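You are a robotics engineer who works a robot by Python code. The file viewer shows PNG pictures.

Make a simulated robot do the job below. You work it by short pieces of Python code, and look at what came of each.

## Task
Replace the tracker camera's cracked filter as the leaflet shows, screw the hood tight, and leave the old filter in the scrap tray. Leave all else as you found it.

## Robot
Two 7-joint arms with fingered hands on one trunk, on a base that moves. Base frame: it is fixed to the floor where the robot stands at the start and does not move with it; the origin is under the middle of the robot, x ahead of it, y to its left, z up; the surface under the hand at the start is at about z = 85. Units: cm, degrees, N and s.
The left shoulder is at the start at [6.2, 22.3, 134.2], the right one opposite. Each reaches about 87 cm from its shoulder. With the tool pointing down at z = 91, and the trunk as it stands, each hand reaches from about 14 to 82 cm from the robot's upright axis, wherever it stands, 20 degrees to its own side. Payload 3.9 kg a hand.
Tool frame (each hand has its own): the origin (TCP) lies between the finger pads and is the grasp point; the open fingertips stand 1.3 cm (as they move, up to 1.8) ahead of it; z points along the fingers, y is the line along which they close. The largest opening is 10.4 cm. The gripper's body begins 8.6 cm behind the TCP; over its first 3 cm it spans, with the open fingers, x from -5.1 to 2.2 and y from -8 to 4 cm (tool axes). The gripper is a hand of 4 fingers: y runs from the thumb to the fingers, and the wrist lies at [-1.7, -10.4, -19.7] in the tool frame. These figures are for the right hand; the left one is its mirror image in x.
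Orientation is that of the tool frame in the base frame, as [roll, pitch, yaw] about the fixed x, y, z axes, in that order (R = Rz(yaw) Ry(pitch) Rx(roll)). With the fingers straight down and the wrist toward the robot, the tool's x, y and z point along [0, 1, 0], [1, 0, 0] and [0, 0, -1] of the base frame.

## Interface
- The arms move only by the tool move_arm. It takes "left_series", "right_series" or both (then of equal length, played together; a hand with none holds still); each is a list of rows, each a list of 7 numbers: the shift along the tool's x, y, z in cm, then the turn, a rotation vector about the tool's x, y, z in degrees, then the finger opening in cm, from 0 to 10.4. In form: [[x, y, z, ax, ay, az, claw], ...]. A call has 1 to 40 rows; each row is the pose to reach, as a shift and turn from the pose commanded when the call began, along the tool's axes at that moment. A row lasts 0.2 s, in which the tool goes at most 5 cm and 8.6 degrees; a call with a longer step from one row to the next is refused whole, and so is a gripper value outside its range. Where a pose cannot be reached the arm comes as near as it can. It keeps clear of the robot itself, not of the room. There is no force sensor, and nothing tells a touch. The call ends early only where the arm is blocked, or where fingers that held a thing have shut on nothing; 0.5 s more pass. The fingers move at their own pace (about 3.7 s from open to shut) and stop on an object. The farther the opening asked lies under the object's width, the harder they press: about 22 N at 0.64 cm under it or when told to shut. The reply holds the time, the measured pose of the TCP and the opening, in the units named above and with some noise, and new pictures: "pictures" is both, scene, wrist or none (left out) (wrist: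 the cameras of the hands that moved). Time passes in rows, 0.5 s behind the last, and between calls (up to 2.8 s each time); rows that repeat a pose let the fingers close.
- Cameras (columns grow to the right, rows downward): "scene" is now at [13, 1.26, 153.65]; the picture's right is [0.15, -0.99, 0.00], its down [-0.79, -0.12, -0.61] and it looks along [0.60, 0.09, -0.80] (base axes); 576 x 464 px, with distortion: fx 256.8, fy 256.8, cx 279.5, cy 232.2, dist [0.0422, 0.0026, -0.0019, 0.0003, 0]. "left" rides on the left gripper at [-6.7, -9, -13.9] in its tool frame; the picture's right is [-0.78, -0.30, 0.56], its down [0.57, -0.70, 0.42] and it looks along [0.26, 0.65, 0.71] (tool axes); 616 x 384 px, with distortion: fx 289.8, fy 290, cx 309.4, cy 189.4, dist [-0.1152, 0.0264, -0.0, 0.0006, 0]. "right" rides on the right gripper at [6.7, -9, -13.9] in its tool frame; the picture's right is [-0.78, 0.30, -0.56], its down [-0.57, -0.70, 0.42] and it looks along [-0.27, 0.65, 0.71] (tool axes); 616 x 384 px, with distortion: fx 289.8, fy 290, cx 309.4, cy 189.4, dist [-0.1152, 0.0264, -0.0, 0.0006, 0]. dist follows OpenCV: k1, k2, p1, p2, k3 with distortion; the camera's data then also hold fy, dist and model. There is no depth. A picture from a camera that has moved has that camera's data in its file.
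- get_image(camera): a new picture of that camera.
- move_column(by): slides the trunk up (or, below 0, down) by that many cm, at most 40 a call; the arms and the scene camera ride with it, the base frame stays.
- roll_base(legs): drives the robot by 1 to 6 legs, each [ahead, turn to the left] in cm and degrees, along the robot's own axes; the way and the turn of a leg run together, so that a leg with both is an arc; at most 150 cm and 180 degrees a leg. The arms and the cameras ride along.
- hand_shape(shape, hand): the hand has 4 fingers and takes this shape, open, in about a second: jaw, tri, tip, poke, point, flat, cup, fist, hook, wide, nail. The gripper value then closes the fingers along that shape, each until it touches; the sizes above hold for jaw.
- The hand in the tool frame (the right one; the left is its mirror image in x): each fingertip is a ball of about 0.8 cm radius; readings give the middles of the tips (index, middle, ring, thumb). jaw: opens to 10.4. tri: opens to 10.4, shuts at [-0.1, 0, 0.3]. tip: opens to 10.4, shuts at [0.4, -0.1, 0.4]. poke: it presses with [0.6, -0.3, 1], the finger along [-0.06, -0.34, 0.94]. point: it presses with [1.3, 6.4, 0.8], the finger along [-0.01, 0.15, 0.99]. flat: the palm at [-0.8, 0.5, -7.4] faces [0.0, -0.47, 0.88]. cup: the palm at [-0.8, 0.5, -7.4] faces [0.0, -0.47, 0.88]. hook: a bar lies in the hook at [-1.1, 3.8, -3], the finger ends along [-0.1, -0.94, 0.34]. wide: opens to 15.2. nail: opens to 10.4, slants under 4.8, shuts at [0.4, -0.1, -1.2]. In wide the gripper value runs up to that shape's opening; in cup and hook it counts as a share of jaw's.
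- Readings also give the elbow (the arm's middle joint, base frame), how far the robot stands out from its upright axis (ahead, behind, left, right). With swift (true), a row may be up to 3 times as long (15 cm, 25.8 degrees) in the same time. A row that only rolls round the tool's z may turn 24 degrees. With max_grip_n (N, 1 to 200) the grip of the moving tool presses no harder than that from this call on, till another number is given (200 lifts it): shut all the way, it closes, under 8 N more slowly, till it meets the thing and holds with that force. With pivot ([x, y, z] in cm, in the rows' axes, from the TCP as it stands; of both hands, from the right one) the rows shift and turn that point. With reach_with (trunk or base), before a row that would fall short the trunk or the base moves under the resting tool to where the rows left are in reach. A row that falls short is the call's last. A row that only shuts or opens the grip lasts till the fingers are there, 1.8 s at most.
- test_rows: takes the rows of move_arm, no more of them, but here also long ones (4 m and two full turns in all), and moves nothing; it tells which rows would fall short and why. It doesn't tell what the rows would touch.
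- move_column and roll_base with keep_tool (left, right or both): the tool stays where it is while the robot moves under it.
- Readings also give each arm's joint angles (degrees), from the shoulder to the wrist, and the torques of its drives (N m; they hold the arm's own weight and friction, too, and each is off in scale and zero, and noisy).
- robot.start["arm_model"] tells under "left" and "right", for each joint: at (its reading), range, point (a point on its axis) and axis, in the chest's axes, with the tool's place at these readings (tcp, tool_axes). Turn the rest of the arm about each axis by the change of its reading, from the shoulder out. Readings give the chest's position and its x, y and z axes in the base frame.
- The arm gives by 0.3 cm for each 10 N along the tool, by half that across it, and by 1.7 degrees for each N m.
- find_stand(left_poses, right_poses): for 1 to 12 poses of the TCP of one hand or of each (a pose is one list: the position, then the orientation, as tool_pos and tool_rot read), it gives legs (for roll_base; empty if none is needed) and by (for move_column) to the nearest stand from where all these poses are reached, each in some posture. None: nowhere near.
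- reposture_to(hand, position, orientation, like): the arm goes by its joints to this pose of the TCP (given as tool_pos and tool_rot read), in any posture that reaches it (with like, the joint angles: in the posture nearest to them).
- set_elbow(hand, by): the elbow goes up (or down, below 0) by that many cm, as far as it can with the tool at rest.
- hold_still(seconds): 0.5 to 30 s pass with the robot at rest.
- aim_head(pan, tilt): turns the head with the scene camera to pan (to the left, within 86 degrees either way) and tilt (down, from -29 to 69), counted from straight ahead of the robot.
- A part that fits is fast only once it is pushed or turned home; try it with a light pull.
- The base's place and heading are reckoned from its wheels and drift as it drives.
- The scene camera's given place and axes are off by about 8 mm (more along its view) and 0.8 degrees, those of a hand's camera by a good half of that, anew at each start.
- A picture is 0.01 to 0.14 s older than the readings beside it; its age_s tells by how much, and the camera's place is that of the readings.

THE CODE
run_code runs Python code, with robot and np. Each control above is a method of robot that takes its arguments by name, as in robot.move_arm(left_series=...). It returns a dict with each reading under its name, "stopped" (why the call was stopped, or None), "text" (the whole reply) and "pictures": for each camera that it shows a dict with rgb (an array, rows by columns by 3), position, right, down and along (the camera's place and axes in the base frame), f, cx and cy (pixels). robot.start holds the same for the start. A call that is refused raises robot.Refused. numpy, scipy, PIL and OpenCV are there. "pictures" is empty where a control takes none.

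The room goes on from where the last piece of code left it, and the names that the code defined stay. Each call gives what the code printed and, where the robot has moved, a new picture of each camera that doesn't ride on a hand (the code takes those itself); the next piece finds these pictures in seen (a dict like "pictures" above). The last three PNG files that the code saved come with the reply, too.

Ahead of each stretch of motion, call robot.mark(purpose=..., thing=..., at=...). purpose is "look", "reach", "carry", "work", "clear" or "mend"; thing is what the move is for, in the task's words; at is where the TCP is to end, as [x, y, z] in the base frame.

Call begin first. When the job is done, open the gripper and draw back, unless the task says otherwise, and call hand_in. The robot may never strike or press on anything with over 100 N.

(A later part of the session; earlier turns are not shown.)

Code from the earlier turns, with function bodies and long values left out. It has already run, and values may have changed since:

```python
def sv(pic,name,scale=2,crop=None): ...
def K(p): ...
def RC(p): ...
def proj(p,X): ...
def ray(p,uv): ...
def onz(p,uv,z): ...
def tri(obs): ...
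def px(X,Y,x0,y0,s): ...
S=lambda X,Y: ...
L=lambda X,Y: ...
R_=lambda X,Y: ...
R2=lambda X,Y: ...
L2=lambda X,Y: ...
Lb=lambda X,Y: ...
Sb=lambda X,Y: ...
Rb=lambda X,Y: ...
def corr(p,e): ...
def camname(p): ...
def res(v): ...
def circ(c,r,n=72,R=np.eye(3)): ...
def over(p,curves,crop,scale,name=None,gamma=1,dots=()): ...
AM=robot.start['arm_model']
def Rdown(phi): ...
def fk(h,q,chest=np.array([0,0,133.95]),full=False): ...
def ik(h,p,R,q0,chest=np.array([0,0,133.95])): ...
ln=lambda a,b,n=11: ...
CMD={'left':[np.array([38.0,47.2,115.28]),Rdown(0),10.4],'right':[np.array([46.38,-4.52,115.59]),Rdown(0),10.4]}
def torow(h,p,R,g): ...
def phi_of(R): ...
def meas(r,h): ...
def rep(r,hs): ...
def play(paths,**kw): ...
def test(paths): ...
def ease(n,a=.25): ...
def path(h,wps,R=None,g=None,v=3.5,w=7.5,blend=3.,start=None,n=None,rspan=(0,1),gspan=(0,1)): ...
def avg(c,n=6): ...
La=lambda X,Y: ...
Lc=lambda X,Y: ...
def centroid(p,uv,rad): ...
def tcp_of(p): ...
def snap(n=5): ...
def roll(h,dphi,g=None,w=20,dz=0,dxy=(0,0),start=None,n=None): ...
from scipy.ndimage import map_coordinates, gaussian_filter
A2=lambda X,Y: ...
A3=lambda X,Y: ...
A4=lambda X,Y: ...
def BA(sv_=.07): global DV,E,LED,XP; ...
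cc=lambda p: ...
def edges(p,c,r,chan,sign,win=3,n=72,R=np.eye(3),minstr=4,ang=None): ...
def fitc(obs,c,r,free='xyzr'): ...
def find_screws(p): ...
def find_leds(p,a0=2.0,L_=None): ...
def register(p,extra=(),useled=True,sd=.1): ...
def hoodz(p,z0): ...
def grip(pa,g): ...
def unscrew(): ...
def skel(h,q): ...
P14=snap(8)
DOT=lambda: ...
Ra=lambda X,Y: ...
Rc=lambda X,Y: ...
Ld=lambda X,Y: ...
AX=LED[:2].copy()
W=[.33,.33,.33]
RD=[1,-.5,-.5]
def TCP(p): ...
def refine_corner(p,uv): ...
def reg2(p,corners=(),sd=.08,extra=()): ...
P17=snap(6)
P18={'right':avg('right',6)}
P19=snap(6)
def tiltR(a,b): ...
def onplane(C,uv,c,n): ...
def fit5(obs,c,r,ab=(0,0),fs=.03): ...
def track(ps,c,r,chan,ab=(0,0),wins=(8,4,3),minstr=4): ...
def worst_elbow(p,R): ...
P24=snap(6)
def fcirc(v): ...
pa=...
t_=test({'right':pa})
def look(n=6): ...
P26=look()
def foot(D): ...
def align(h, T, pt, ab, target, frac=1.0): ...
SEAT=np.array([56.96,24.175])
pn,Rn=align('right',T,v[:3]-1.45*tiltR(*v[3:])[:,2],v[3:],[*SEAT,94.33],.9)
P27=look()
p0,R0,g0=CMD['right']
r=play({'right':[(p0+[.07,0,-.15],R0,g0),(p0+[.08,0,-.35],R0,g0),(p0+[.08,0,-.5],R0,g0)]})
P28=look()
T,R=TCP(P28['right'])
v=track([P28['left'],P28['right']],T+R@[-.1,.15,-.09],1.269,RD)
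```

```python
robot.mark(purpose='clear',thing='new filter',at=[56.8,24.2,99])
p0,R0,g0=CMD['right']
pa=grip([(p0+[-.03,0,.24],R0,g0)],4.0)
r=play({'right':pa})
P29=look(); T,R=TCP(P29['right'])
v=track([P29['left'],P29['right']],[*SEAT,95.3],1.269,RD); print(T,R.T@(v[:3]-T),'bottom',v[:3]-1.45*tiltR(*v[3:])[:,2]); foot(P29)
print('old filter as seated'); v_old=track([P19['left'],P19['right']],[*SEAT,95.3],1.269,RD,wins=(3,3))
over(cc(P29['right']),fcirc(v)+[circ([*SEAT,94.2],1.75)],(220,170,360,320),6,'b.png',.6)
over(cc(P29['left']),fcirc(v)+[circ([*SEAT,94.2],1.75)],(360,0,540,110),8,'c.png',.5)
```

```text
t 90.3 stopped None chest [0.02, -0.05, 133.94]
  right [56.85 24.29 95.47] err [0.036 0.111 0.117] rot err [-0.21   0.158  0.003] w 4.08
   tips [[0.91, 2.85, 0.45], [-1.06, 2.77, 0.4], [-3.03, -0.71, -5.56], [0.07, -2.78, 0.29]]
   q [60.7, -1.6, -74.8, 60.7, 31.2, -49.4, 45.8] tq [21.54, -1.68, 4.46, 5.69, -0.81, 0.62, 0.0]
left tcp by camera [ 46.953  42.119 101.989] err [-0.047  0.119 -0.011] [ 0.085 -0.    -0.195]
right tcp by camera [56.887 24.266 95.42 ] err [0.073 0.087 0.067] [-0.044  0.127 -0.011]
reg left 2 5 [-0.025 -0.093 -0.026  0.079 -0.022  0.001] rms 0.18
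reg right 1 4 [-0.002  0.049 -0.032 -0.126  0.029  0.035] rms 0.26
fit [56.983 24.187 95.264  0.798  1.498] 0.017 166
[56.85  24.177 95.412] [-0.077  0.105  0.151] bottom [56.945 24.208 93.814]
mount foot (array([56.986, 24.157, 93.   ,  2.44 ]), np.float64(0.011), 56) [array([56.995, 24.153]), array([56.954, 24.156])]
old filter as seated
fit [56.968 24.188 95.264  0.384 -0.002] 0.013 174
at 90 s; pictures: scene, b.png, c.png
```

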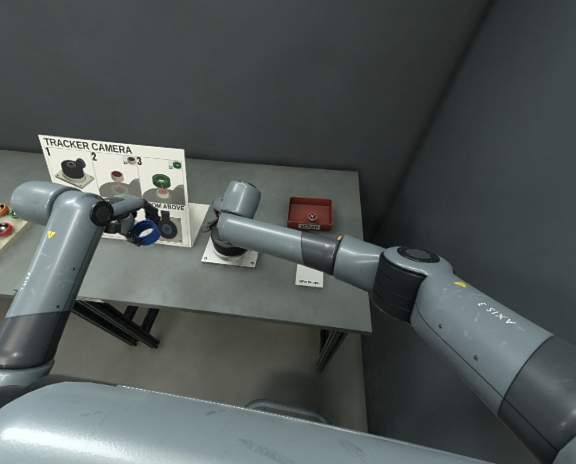

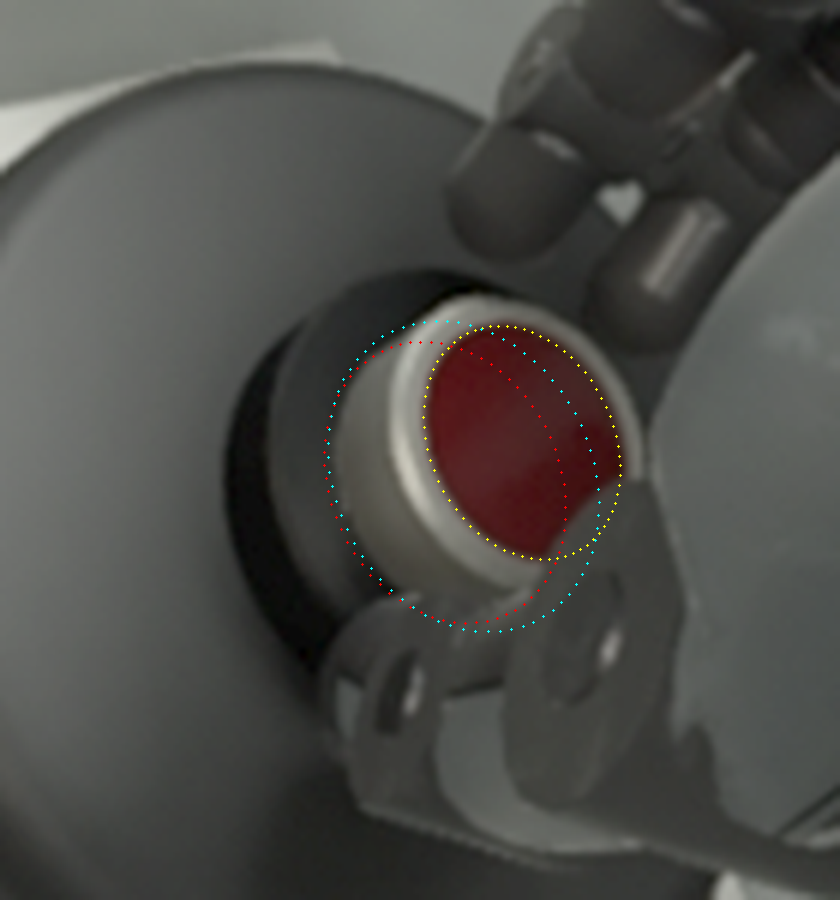

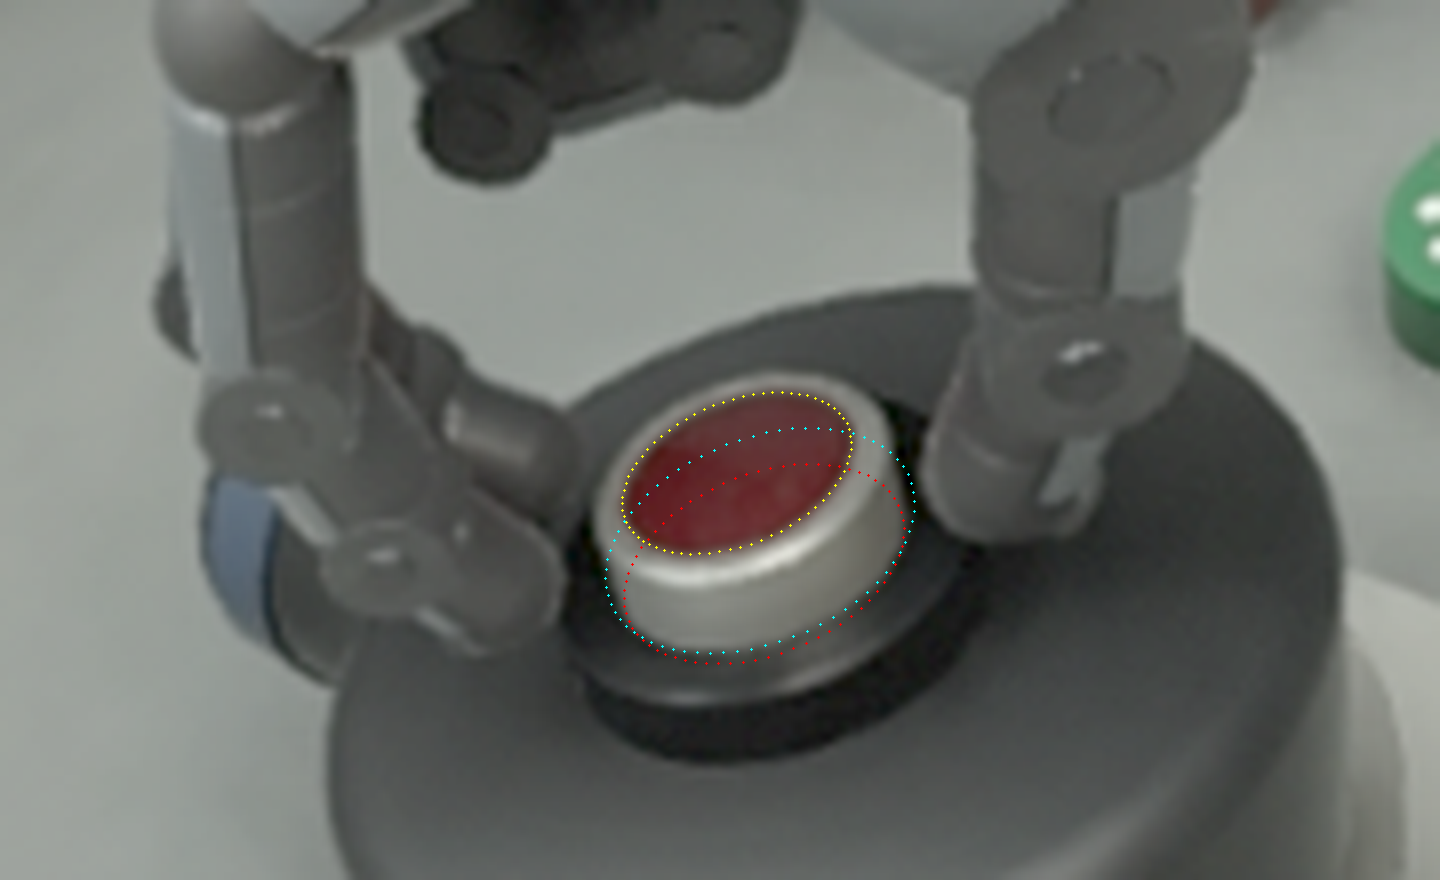

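```python
p=P24['right']
lo=[(p,np.array([centroid(p,px(*q,0,0,2.5),3) for q in [(452,256),(481,260),(505,276),(521,297),(522,319),(511,337),(487,346),(457,342),(430,326),(413,303),(413,280),(428,262)]]))]
p=P18['right']; p['d']=P17['right']['d']
lo+=[(p,np.array([centroid(p,px(*q,200,150,4),4) for q in [(375,264),(419,259),(465,280),(500,322),(341,298),(330,351),(346,411),(386,457)]]))]
v=fit5(lo,[59,9,86.5],1.745); print(v, fit5(lo[1:],[59,9,86.5],1.745)); rg=fit5(lo[1:],[59,9,86.5],1.745)[0][:3]
print('ring as it sat',LED)
tg=np.array([59.0,9.0,86.33])
robot.mark(purpose='reach',thing='green lamp ring',at=tg.tolist())
p0=CMD['right'][0]
pa=path('right',[p0+[0,0,3.3],[58.6,12,98],[59,9,93],tg],Rdown(40),g=6.0,v=3.2,blend=3,rspan=(.12,.5),gspan=(.05,.5))
r=play({'right':pa}); print(r['right_elbow'],r['stands out'])
P30=snap(6); reg2(P30['left'],['corner_nl','corner_nr','leafcorner']); reg2(P30['right'],['corner_nr','corner_fr'])
def led_blobs(p,c,ab=(0,0)):
    C=cc(p); im=np.asarray(p['rgb']).astype(float); g=im[:,:,0]
    rad=.2*p['f']/((np.array(c)-C['position'])@C['along'])
    d=gaussian_filter(g,rad*.5)-gaussian_filter(g,rad*1.3)
    from scipy.ndimage import maximum_filter
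    yy,xx=np.nonzero((d==maximum_filter(d,5))&(d>10)); uv=np.c_[xx,yy].astype(float)
    Q=onplane(C,uv,np.array(c),tiltR(*ab)[:,2]); uv=uv[np.abs(np.linalg.norm(Q-c,axis=1)-1.745)<.6]; out=[]
    t=np.linspace(0,2*np.pi,16,endpoint=False)
    for q in uv:
        if q[1]<rad+4: continue
        q=centroid(p,q,rad+.8); ring=im[np.round(q[1]+(rad+1.6)*np.sin(t)).astype(int),np.round(q[0]+(rad+1.6)*np.cos(t)).astype(int)]
        if (ring[:,1]>ring[:,0]+8).mean()>.85: out.append(q)
    return np.array(out)
def ringfit(ps,c):
    o=[(p,led_blobs(p,c)) for p in ps]; o=[q for q in o if len(q[1])]; v,m,n=fit5(o,c,1.745); print('ring',v,m,n); return v
T,R=TCP(P30['right']); v=ringfit([P30['right']],rg); print(T,R.T@(v[:3]-T))
track([P30['left'],P29['right']],[*SEAT,95.3],1.269,RD,wins=(3,3))
over(cc(P30['right']),[circ(v[:3],1.745)],(220,150,380,330),6,'b.png',.6)
over(cc(P30['left']),fcirc(v_old),(400,10,510,110),10,'c.png',.6)
```

```text
(array([59.411,  9.232, 86.046, -2.833, -1.21 ]), np.float64(0.019), 20) (array([58.981,  9.107, 86.538, -0.151, -0.064]), np.float64(0.001), 8)
ring as it sat [56.979 24.187 95.725  1.736]
t 93.0 stopped None chest [0.02, -0.05, 133.95]
  right [59.05  9.12 86.44] err [0.05 0.12 0.11] rot err [ 0.089  0.205 -0.1  ] w 5.82
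   tips [[1.04, 3.79, 0.42], [-1.08, 3.84, 0.37], [-3.03, -0.72, -5.37], [-0.02, -3.71, 0.32]]
   q [48.4, 17.1, -74.9, 70.3, 31.3, -39.9, 37.4] tq [21.09, 0.48, 5.11, 6.27, -0.78, 0.65, 0.01]
[30.55, -24.76, 115.87] [65.8, 23.5, 48.4, 31.5]
left tcp by camera [ 46.952  42.121 101.978] err [-0.048  0.121 -0.022] [ 0.092  0.007 -0.193]
right tcp by camera [58.929  9.029 86.403] err [-0.071  0.029  0.073] [ 0.093  0.248 -0.046]
reg left 3 6 [-0.041 -0.094 -0.046  0.054 -0.029 -0.046] rms 0.18
reg right 0 1 [ 0.05   0.082  0.008 -0.025  0.018  0.004] rms 0.04
ring [58.878  9.105 86.664 -0.982  0.036] 0.001 8
[58.958  8.929 86.391] [ 0.187  0.051 -0.272]
fit [56.987 24.188 95.283  1.09   1.285] 0.011 166
at 93 s; pictures: scene, b.png, c.png
```

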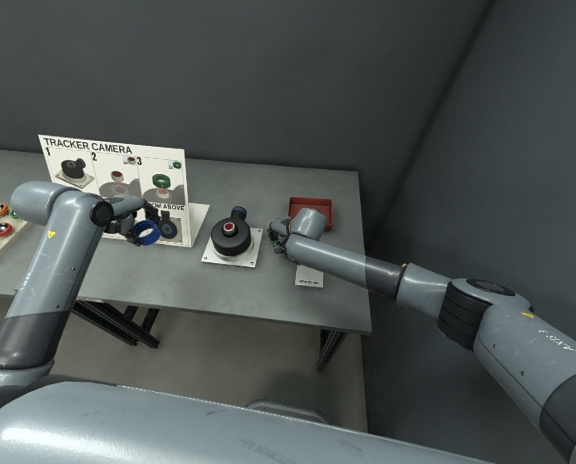

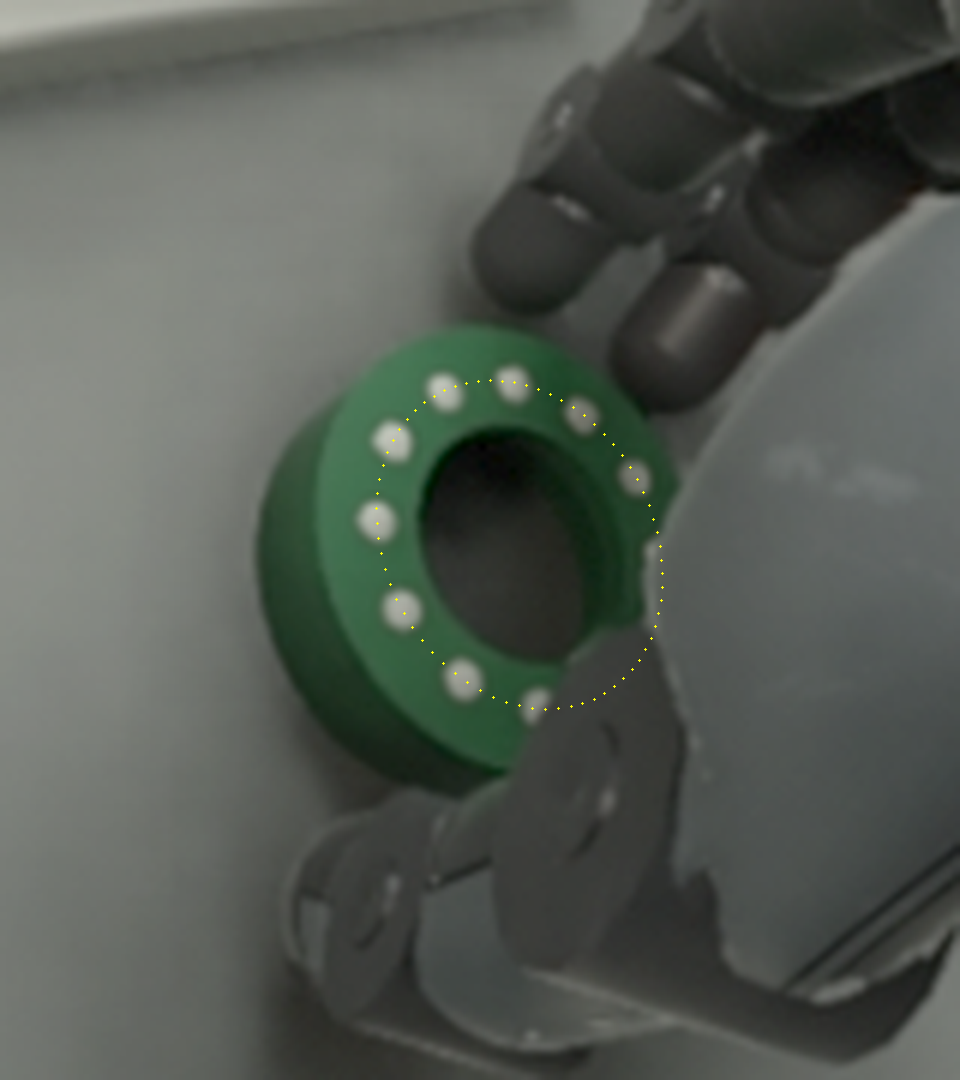

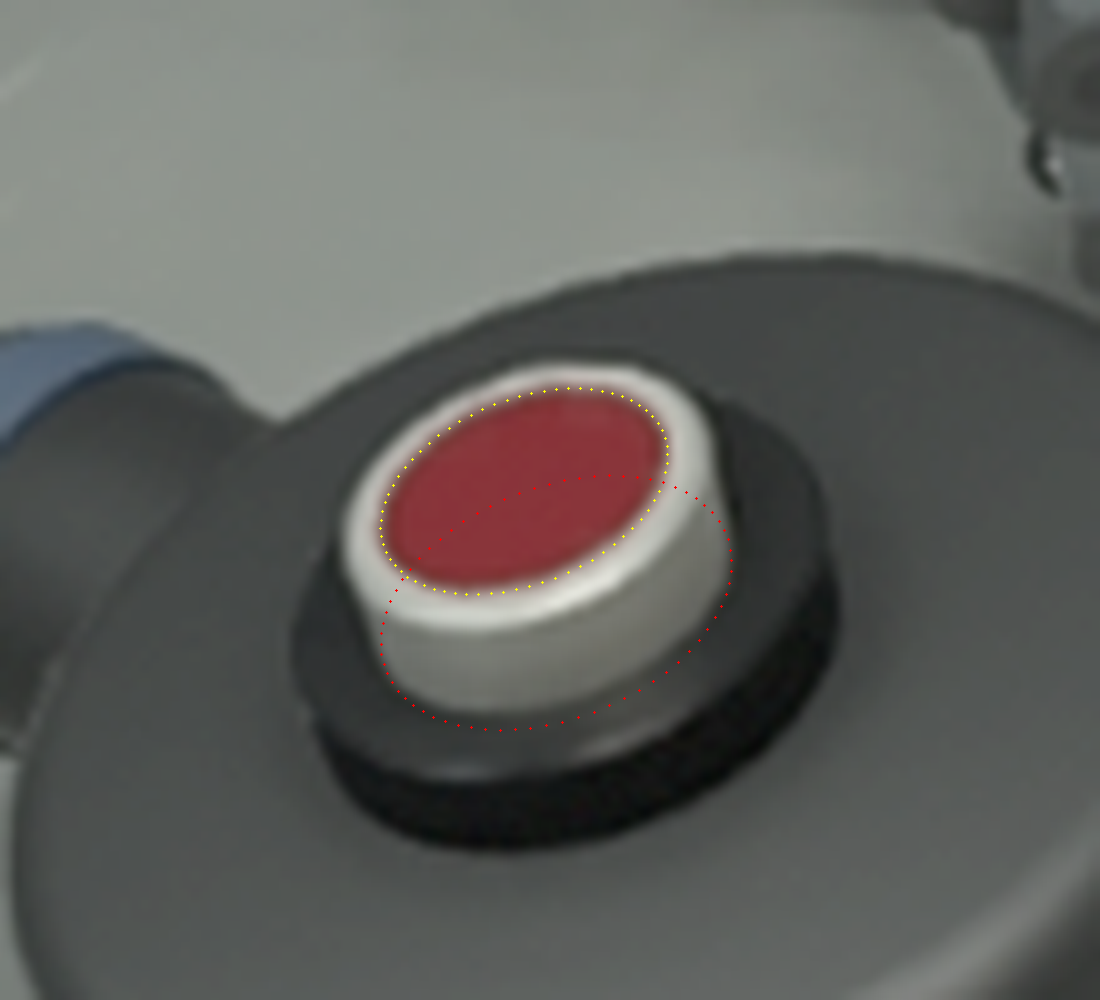

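```python
r=play({'right':[(CMD['right'][0],CMD['right'][1],2.8)]},max_grip_n=8)
assert 3.7<r['right_gripper_width']<4.7
robot.mark(purpose='carry',thing='green lamp ring',at=[56.95,24.2,95.5])
pa=path('right',[[59,9,94],[58.5,12.5,99],[56.92,24.16,99],[56.92,24.16,97.1]],v=3.3,blend=3)
r=play({'right':pa})
P31=look(); T,R=TCP(P31['right']); v=ringfit([P31['left'],P31['right']],T+[0,0,.2]); foot(P31)
def rcirc(v):
    Rf=tiltR(*v[3:]); return [circ(v[:3],1.745,R=Rf),circ(v[:3]-1.43*Rf[:,2],2.42,R=Rf)]
print(T,R.T@(v[:3]-T),'bottom',v[:3]-1.45*tiltR(*v[3:])[:,2])
over(cc(P31['right']),rcirc(v),(200,150,380,330),6,'b.png',.6)
over(cc(P31['left']),rcirc(v),(360,0,540,110),8,'c.png',.6)
```

```text
t 94.3 stopped None chest [0.02, -0.06, 133.95]
  right [59.06  9.13 86.43] err [0.06 0.13 0.1 ] rot err [ 0.089  0.205 -0.1  ] w 4.09
   tips [[0.86, 2.89, 0.38], [-1.04, 2.82, 0.42], [-3.02, -0.67, -6.03], [-0.01, -2.8, 0.26]]
   q [48.4, 17.1, -74.9, 70.2, 31.2, -39.8, 37.4] tq [21.64, 0.19, 4.56, 5.56, -0.71, 0.68, 0.01]
t 96.8 stopped None chest [0.05, -0.09, 134.11]
  right [57.03 24.11 97.09] err [ 0.11 -0.05 -0.01] rot err [ 0.025  0.282 -0.1  ] w 4.05
   tips [[0.84, 2.74, 0.38], [-1.04, 2.82, 0.42], [-3.05, -0.51, -6.38], [-0.09, -2.95, 0.27]]
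   q [62.6, -1.0, -73.5, 62.4, 34.8, -52.5, 44.3] tq [21.27, -0.8, 4.83, 5.45, -0.87, 0.72, -0.01]
left tcp by camera [ 47.059  42.032 101.975] err [ 0.059  0.032 -0.025] [ 0.047 -0.003 -0.24 ]
right tcp by camera [56.847 24.151 97.206] err [-0.073 -0.009  0.106] [-0.031  0.174  0.016]
reg left 2 5 [-0.062 -0.023 -0.062  0.031 -0.023 -0.007] rms 0.12
reg right 1 5 [-0.027  0.061 -0.001 -0.125  0.002  0.024] rms 0.21
ring [56.811 24.267 97.206 -0.132 -0.488] 0.007 20
mount foot (array([56.97 , 24.164, 93.   ,  2.44 ]), np.float64(0.01), 53) [array([56.971, 24.151]), array([56.962, 24.172])]
[56.804 24.072 97.154] [ 0.145  0.131 -0.052] bottom [56.823 24.264 95.756]
at 97 s; pictures: scene, b.png, c.png
```

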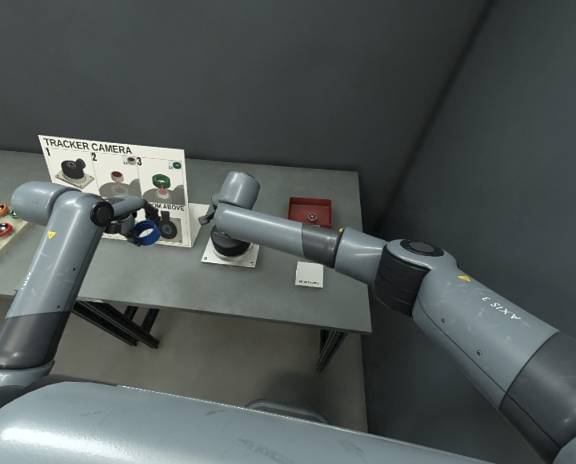

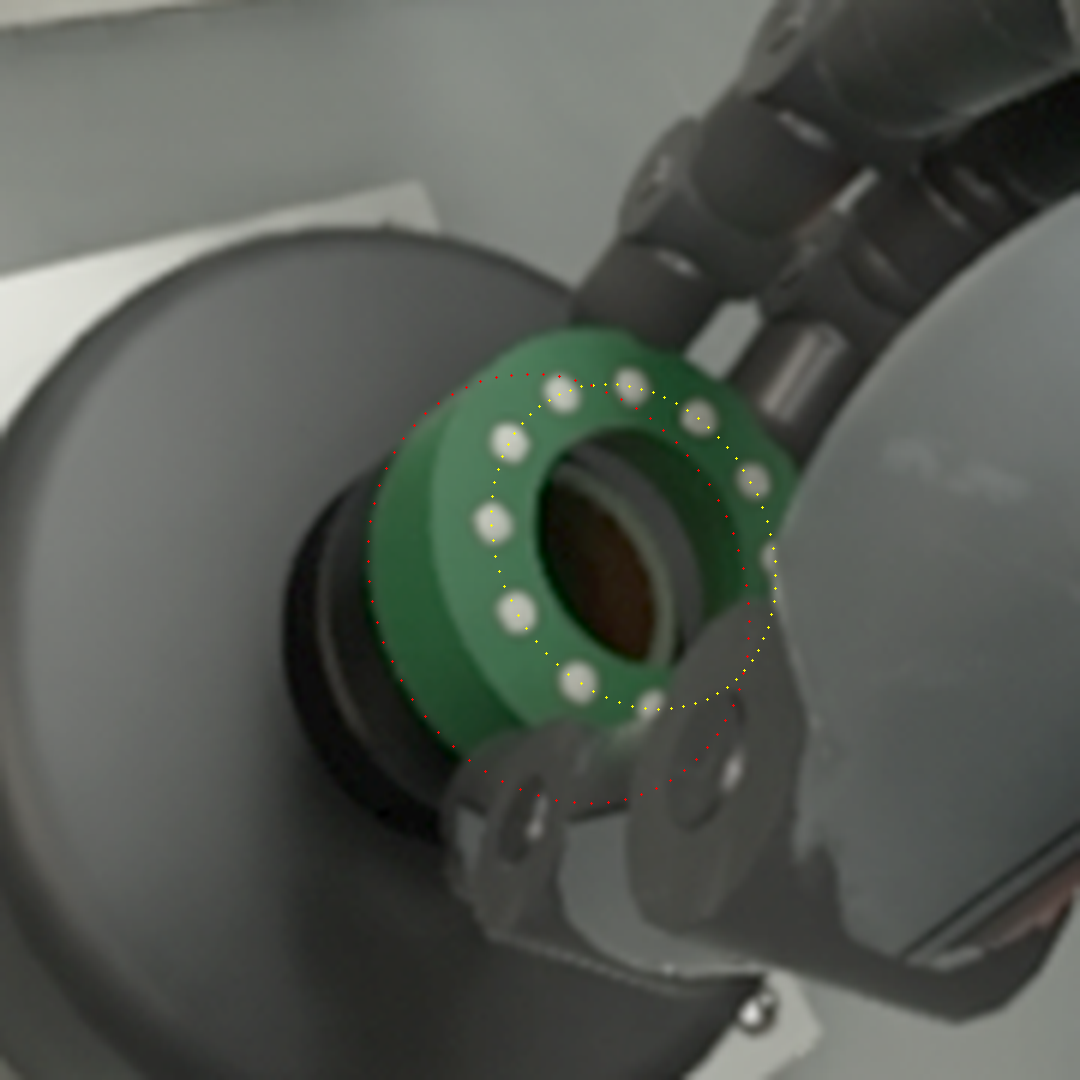

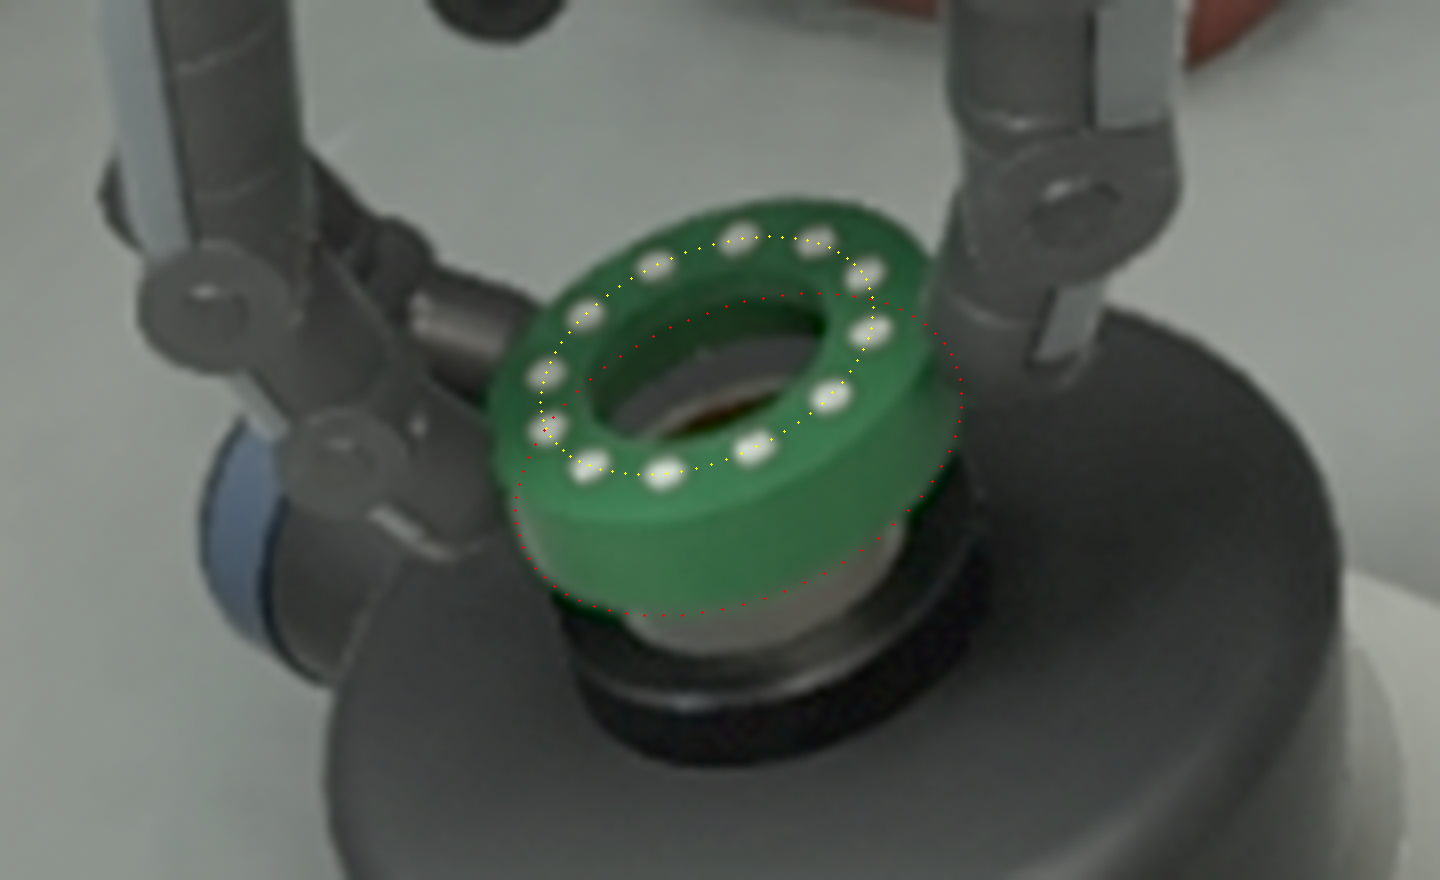

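```python
r=play({'right':path('right',[[57.01,24.04,96.62]],n=2)})
P32=look(); T,R=TCP(P32['right']); v=ringfit([P32['left'],P32['right']],T+[0,0,.2]); foot(P32)
print(T,R.T@(v[:3]-T),'bottom',v[:3]-1.45*tiltR(*v[3:])[:,2])
over(cc(P32['left']),rcirc(v),(360,0,540,110),8,'c.png',.6)
```

```text
t 97.7 stopped None chest [0.08, -0.01, 134.09]
  right [57.03 24.08 96.61] err [ 0.02  0.04 -0.01] rot err [ 0.089  0.205 -0.1  ] w 4.05
   tips [[0.84, 2.74, 0.38], [-1.04, 2.82, 0.42], [-3.05, -0.51, -6.38], [-0.09, -2.95, 0.27]]
   q [62.3, -1.0, -73.7, 61.7, 34.6, -51.8, 44.1] tq [22.12, -1.37, 4.41, 5.14, -0.79, 0.72, -0.04]
left tcp by camera [ 46.851  42.159 102.012] err [-0.149  0.159  0.012] [-0.019 -0.086 -0.161]
right tcp by camera [56.943 23.948 96.571] err [-0.067 -0.092 -0.049] [ 0.082  0.152 -0.091]
reg left 2 5 [-0.012 -0.127  0.038  0.066 -0.038  0.012] rms 0.17
reg right 1 5 [ 0.016 -0.054 -0.047 -0.007  0.04   0.038] rms 0.26
ring [56.903 24.156 96.779 -0.088 -0.639] 0.006 20
mount foot (array([56.951, 24.157, 93.   ,  2.44 ]), np.float64(0.009), 53) [array([56.95, 24.16]), array([56.958, 24.155])]
[56.939 23.973 96.641] [ 0.164  0.09  -0.138] bottom [56.919 24.154 95.329]
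at 98 s; pictures: scene, c.png
```

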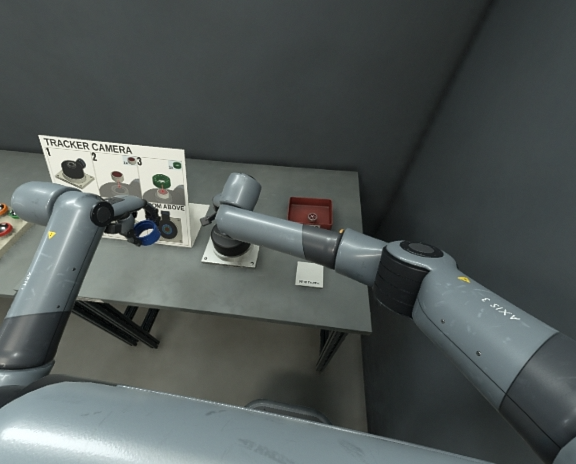

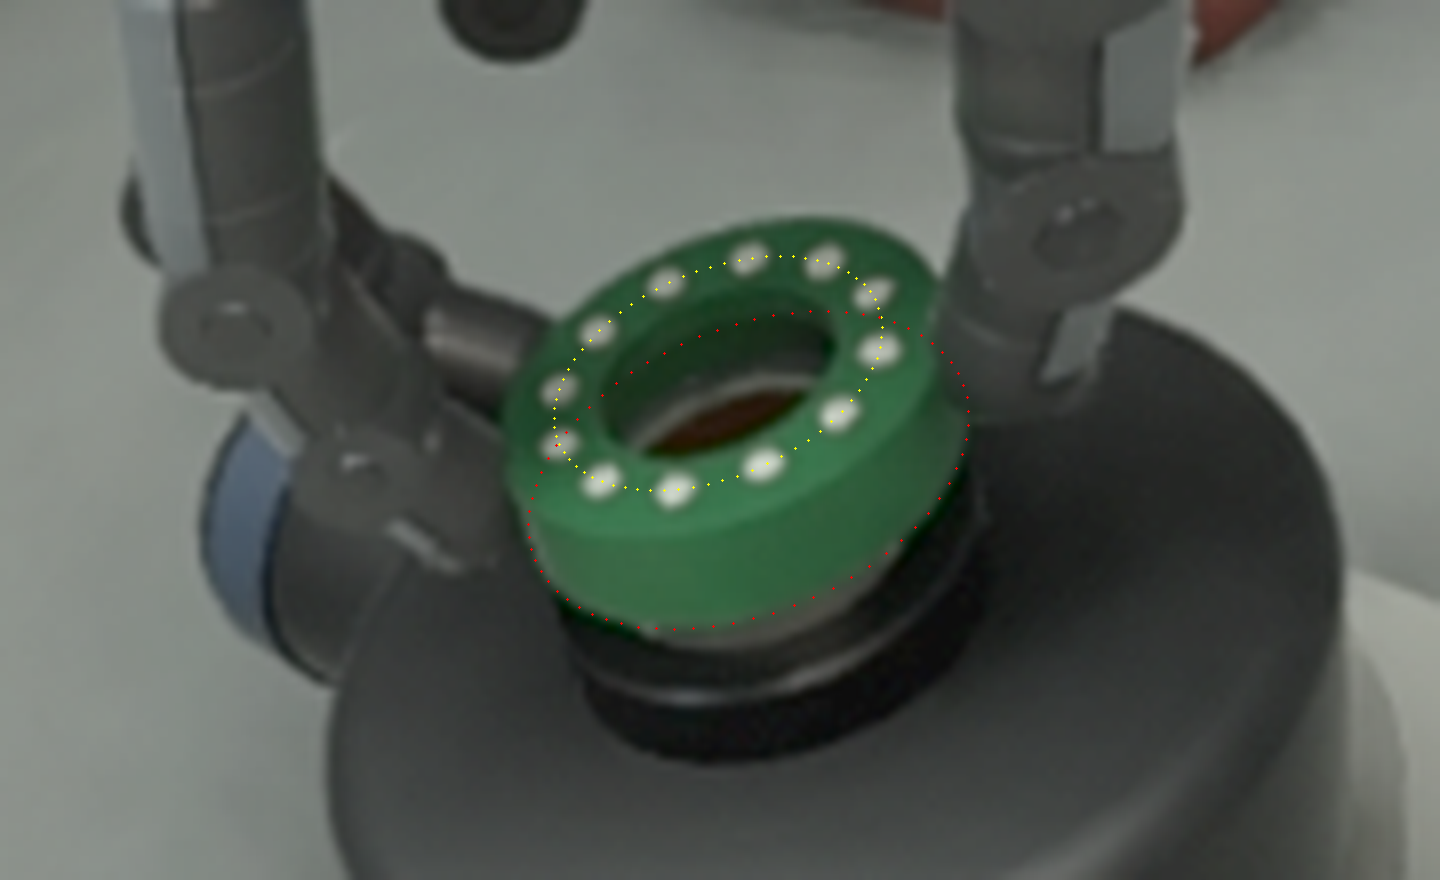

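```python
r=play({'right':path('right',[[57.04,24.06,96.35],[57.04,24.06,95.42]],n=5,blend=.1)})
P33=look(); T,R=TCP(P33['right']); v=ringfit([P33['left'],P33['right']],T+[0,0,.2]); foot(P33)
print(T,R.T@(v[:3]-T),'bottom',v[:3]-1.45*tiltR(*v[3:])[:,2])
print('before:'); ringfit([P14['left'],P14['right']],LED[:3])
over(cc(P33['right']),rcirc(v),(200,150,380,330),6,'b.png',.6)
over(cc(P33['left']),rcirc(v),(360,0,540,110),8,'c.png',.6)
```

```text
t 99.2 stopped None chest [0.05, -0.05, 134.05]
  right [57.06 24.07 95.65] err [0.02 0.01 0.23] rot err [ 0.23   0.193 -0.1  ] w 4.13
   tips [[0.84, 2.74, 0.38], [-1.07, 2.69, 0.24], [-3.05, -0.51, -6.38], [-0.07, -2.88, 0.21]]
   q [64.5, -1.0, -78.1, 59.9, 37.1, -48.6, 46.7] tq [19.91, -0.77, 4.01, 3.78, -0.62, 0.45, -0.04]
left tcp by camera [ 46.829  42.136 102.051] err [-0.171  0.136  0.051] [ 0.01  -0.12  -0.164]
right tcp by camera [57.148 24.13  95.63 ] err [0.108 0.07  0.21 ] [ 0.099  0.008 -0.051]
reg left 3 6 [-0.011 -0.135  0.066  0.068 -0.038 -0.011] rms 0.15
reg right 1 4 [-0.079  0.032 -0.087 -0.138 -0.013  0.051] rms 0.25
ring [56.985 24.299 95.742  0.169 -0.043] 0.008 19
mount foot (array([56.968, 24.173, 93.   ,  2.44 ]), np.float64(0.008), 53) [array([56.967, 24.163]), array([56.965, 24.179])]
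[57.009 24.079 95.618] [ 0.184  0.123 -0.124] bottom [56.986 24.303 94.292]
before:
ring [56.927 24.234 95.739  0.37  -0.363] 0.008 22
at 99 s; pictures: scene, b.png, c.png
```

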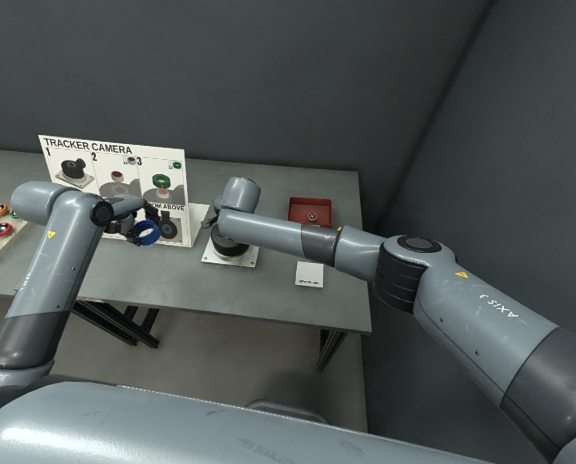

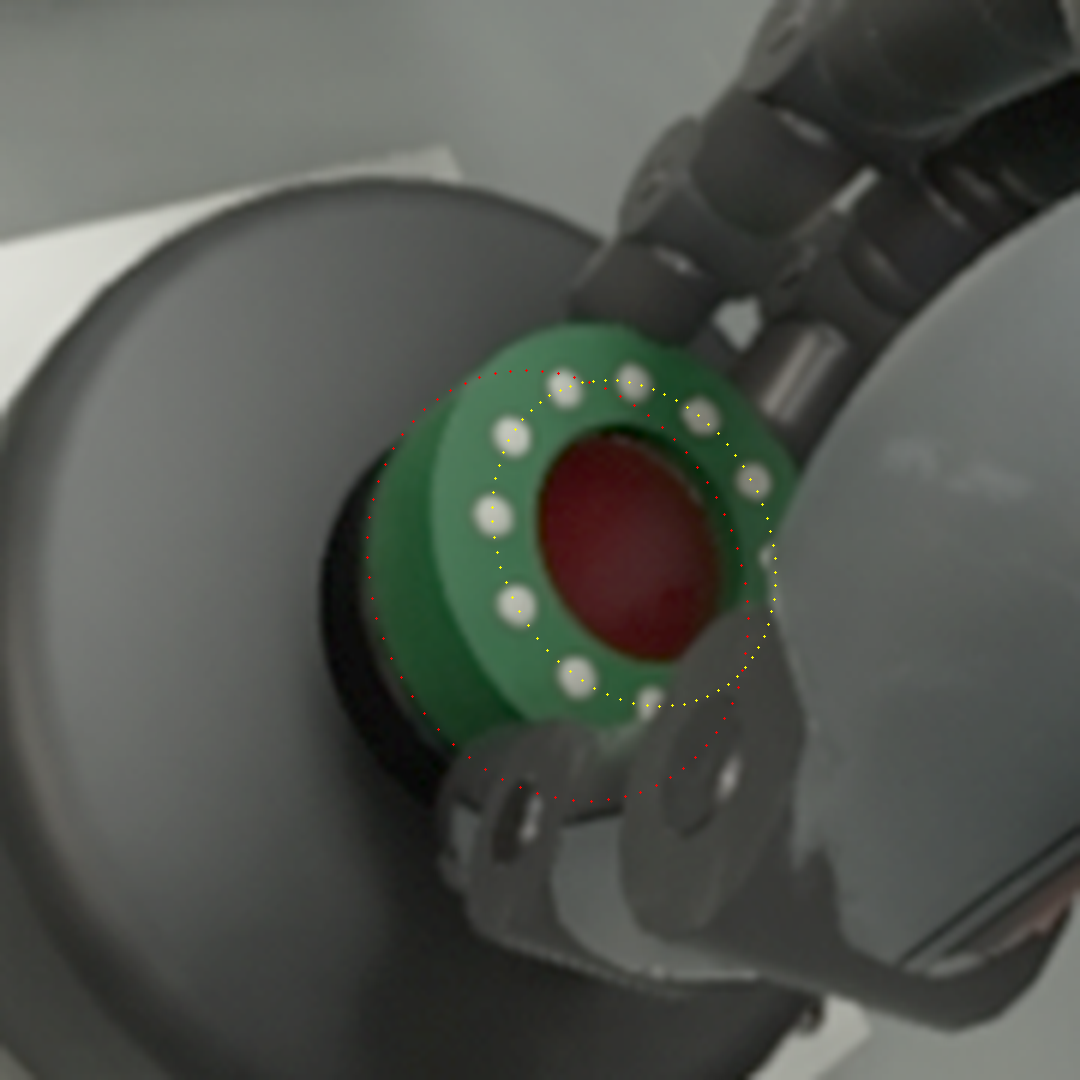

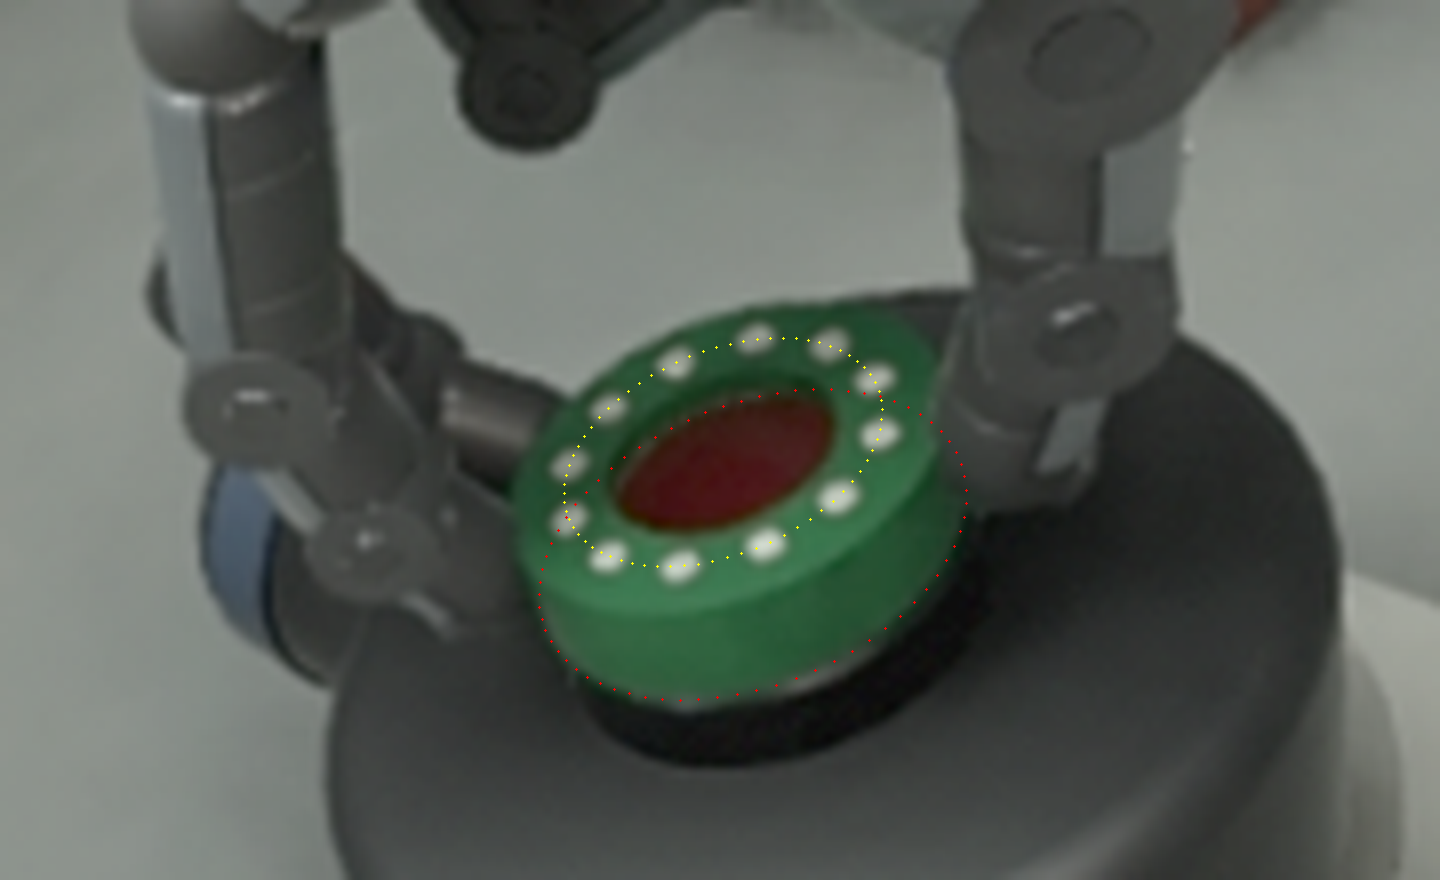

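```python
robot.mark(purpose='clear',thing='green lamp ring',at=[47,-5,112])
p0,R0,g0=CMD['right']
pa=grip([(p0+[-.03,-.11,.1],R0,g0)],6.2)
pa+=path('right',[[57,24,99.5],[56.5,22.5,103]],start=pa[-1],v=3,blend=2)
r=play({'right':pa})
P34=look(); v=ringfit([P34['left'],P34['right']],LED[:3]); foot(P34); RINGC=v
over(cc(P34['right']),rcirc(v),(130,170,330,370),6,'b.png',.6)
over(cc(P34['left']),rcirc(v),(400,10,510,110),10,'c.png',.6)
qa=np.array(r['right_joint angles'])
qb,e=ik('right',np.array([47,-5,112]),Rdown(12),np.array(AM['right']['at'])); print(qb.round(1),e.round(3))
for s_ in np.linspace(0,1,9):
    q=qa+(qb-qa)*s_; p,R,J=fk('right',q,full=True); print('   ',p.round(1),R[:,2].round(2),'elbow',J[3].round(1),np.linalg.norm(skel('left',r['left_joint angles'])[:,None]-skel('right',q)[None],axis=2).min().round(1))
q100=[28.5, 1.6, -14.2, 72.7, -24.9, -114.8, 111.2]
for q in (qb,AM['right']['at']): print(np.linalg.norm(skel('left',q100)[:,None]-skel('right',q)[None],axis=2).min())
```

```text
t 101.9 stopped None chest [0.07, -0.03, 134.04]
  right [ 56.47  22.61 103.13] err [-0.03  0.11  0.13] rot err [ 0.153  0.128 -0.1  ] w 6.01
   tips [[1.04, 3.8, 0.39], [-1.11, 3.88, 0.4], [-2.94, -0.79, -5.46], [-0.05, -4.0, 0.31]]
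   q [66.7, 7.0, -72.1, 75.6, 38.9, -59.4, 46.8] tq [23.01, 0.02, 5.6, 4.27, -0.81, 0.6, -0.06]
left tcp by camera [ 46.842  42.14  102.024] err [-0.158  0.14   0.024] [-0.017 -0.093 -0.159]
right tcp by camera [ 56.463  22.529 103.091] err [-0.037  0.029  0.091] [ 0.173  0.108 -0.042]
reg left 3 6 [-0.026 -0.133  0.036  0.041 -0.043 -0.043] rms 0.18
reg right 3 7 [ 0.018  0.028 -0.007 -0.029  0.029 -0.021] rms 0.37
ring [56.941 24.197 95.758  0.048 -0.431] 0.006 23
mount foot (array([56.994, 24.173, 93.   ,  2.44 ]), np.float64(0.009), 57) [array([57.001, 24.18 ]), array([56.987, 24.171])]
[  13.7    0.1  -32.6  129.    -8.2 -105.9   21.5] 0.0
    [ 56.5  22.5 103.1] [-0.  0. -1.] elbow [ 34.9 -17.4 123. ] 16.3
    [ 53.3  22.7 103.8] [-0.    0.01 -1.  ] elbow [ 33.5 -18.  120.2] 15.4
    [ 51.2  22.  105.3] [ 0.01  0.02 -1.  ] elbow [ 31.8 -18.5 117.5] 16.1
    [ 50.1  20.3 107.2] [ 0.02  0.04 -1.  ] elbow [ 29.8 -18.9 115. ] 18.0
    [ 49.6  17.4 109.1] [ 0.04  0.05 -1.  ] elbow [ 27.5 -19.4 112.8] 20.9
    [ 49.6  13.3 110.7] [ 0.05  0.05 -1.  ] elbow [ 25.  -19.7 110.7] 24.4
    [ 49.4   8.  111.7] [ 0.05  0.05 -1.  ] elbow [ 22.3 -20.  109. ] 28.5
    [ 48.7   1.8 112.2] [ 0.04  0.03 -1.  ] elbow [ 19.4 -20.2 107.5] 33.0
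    [ 47.  -5. 112.] [-0. -0. -1.] elbow [ 16.4 -20.4 106.4] 37.8
18.970440687924217
19.227331709846116
at 102 s; pictures: scene, b.png, c.png
```

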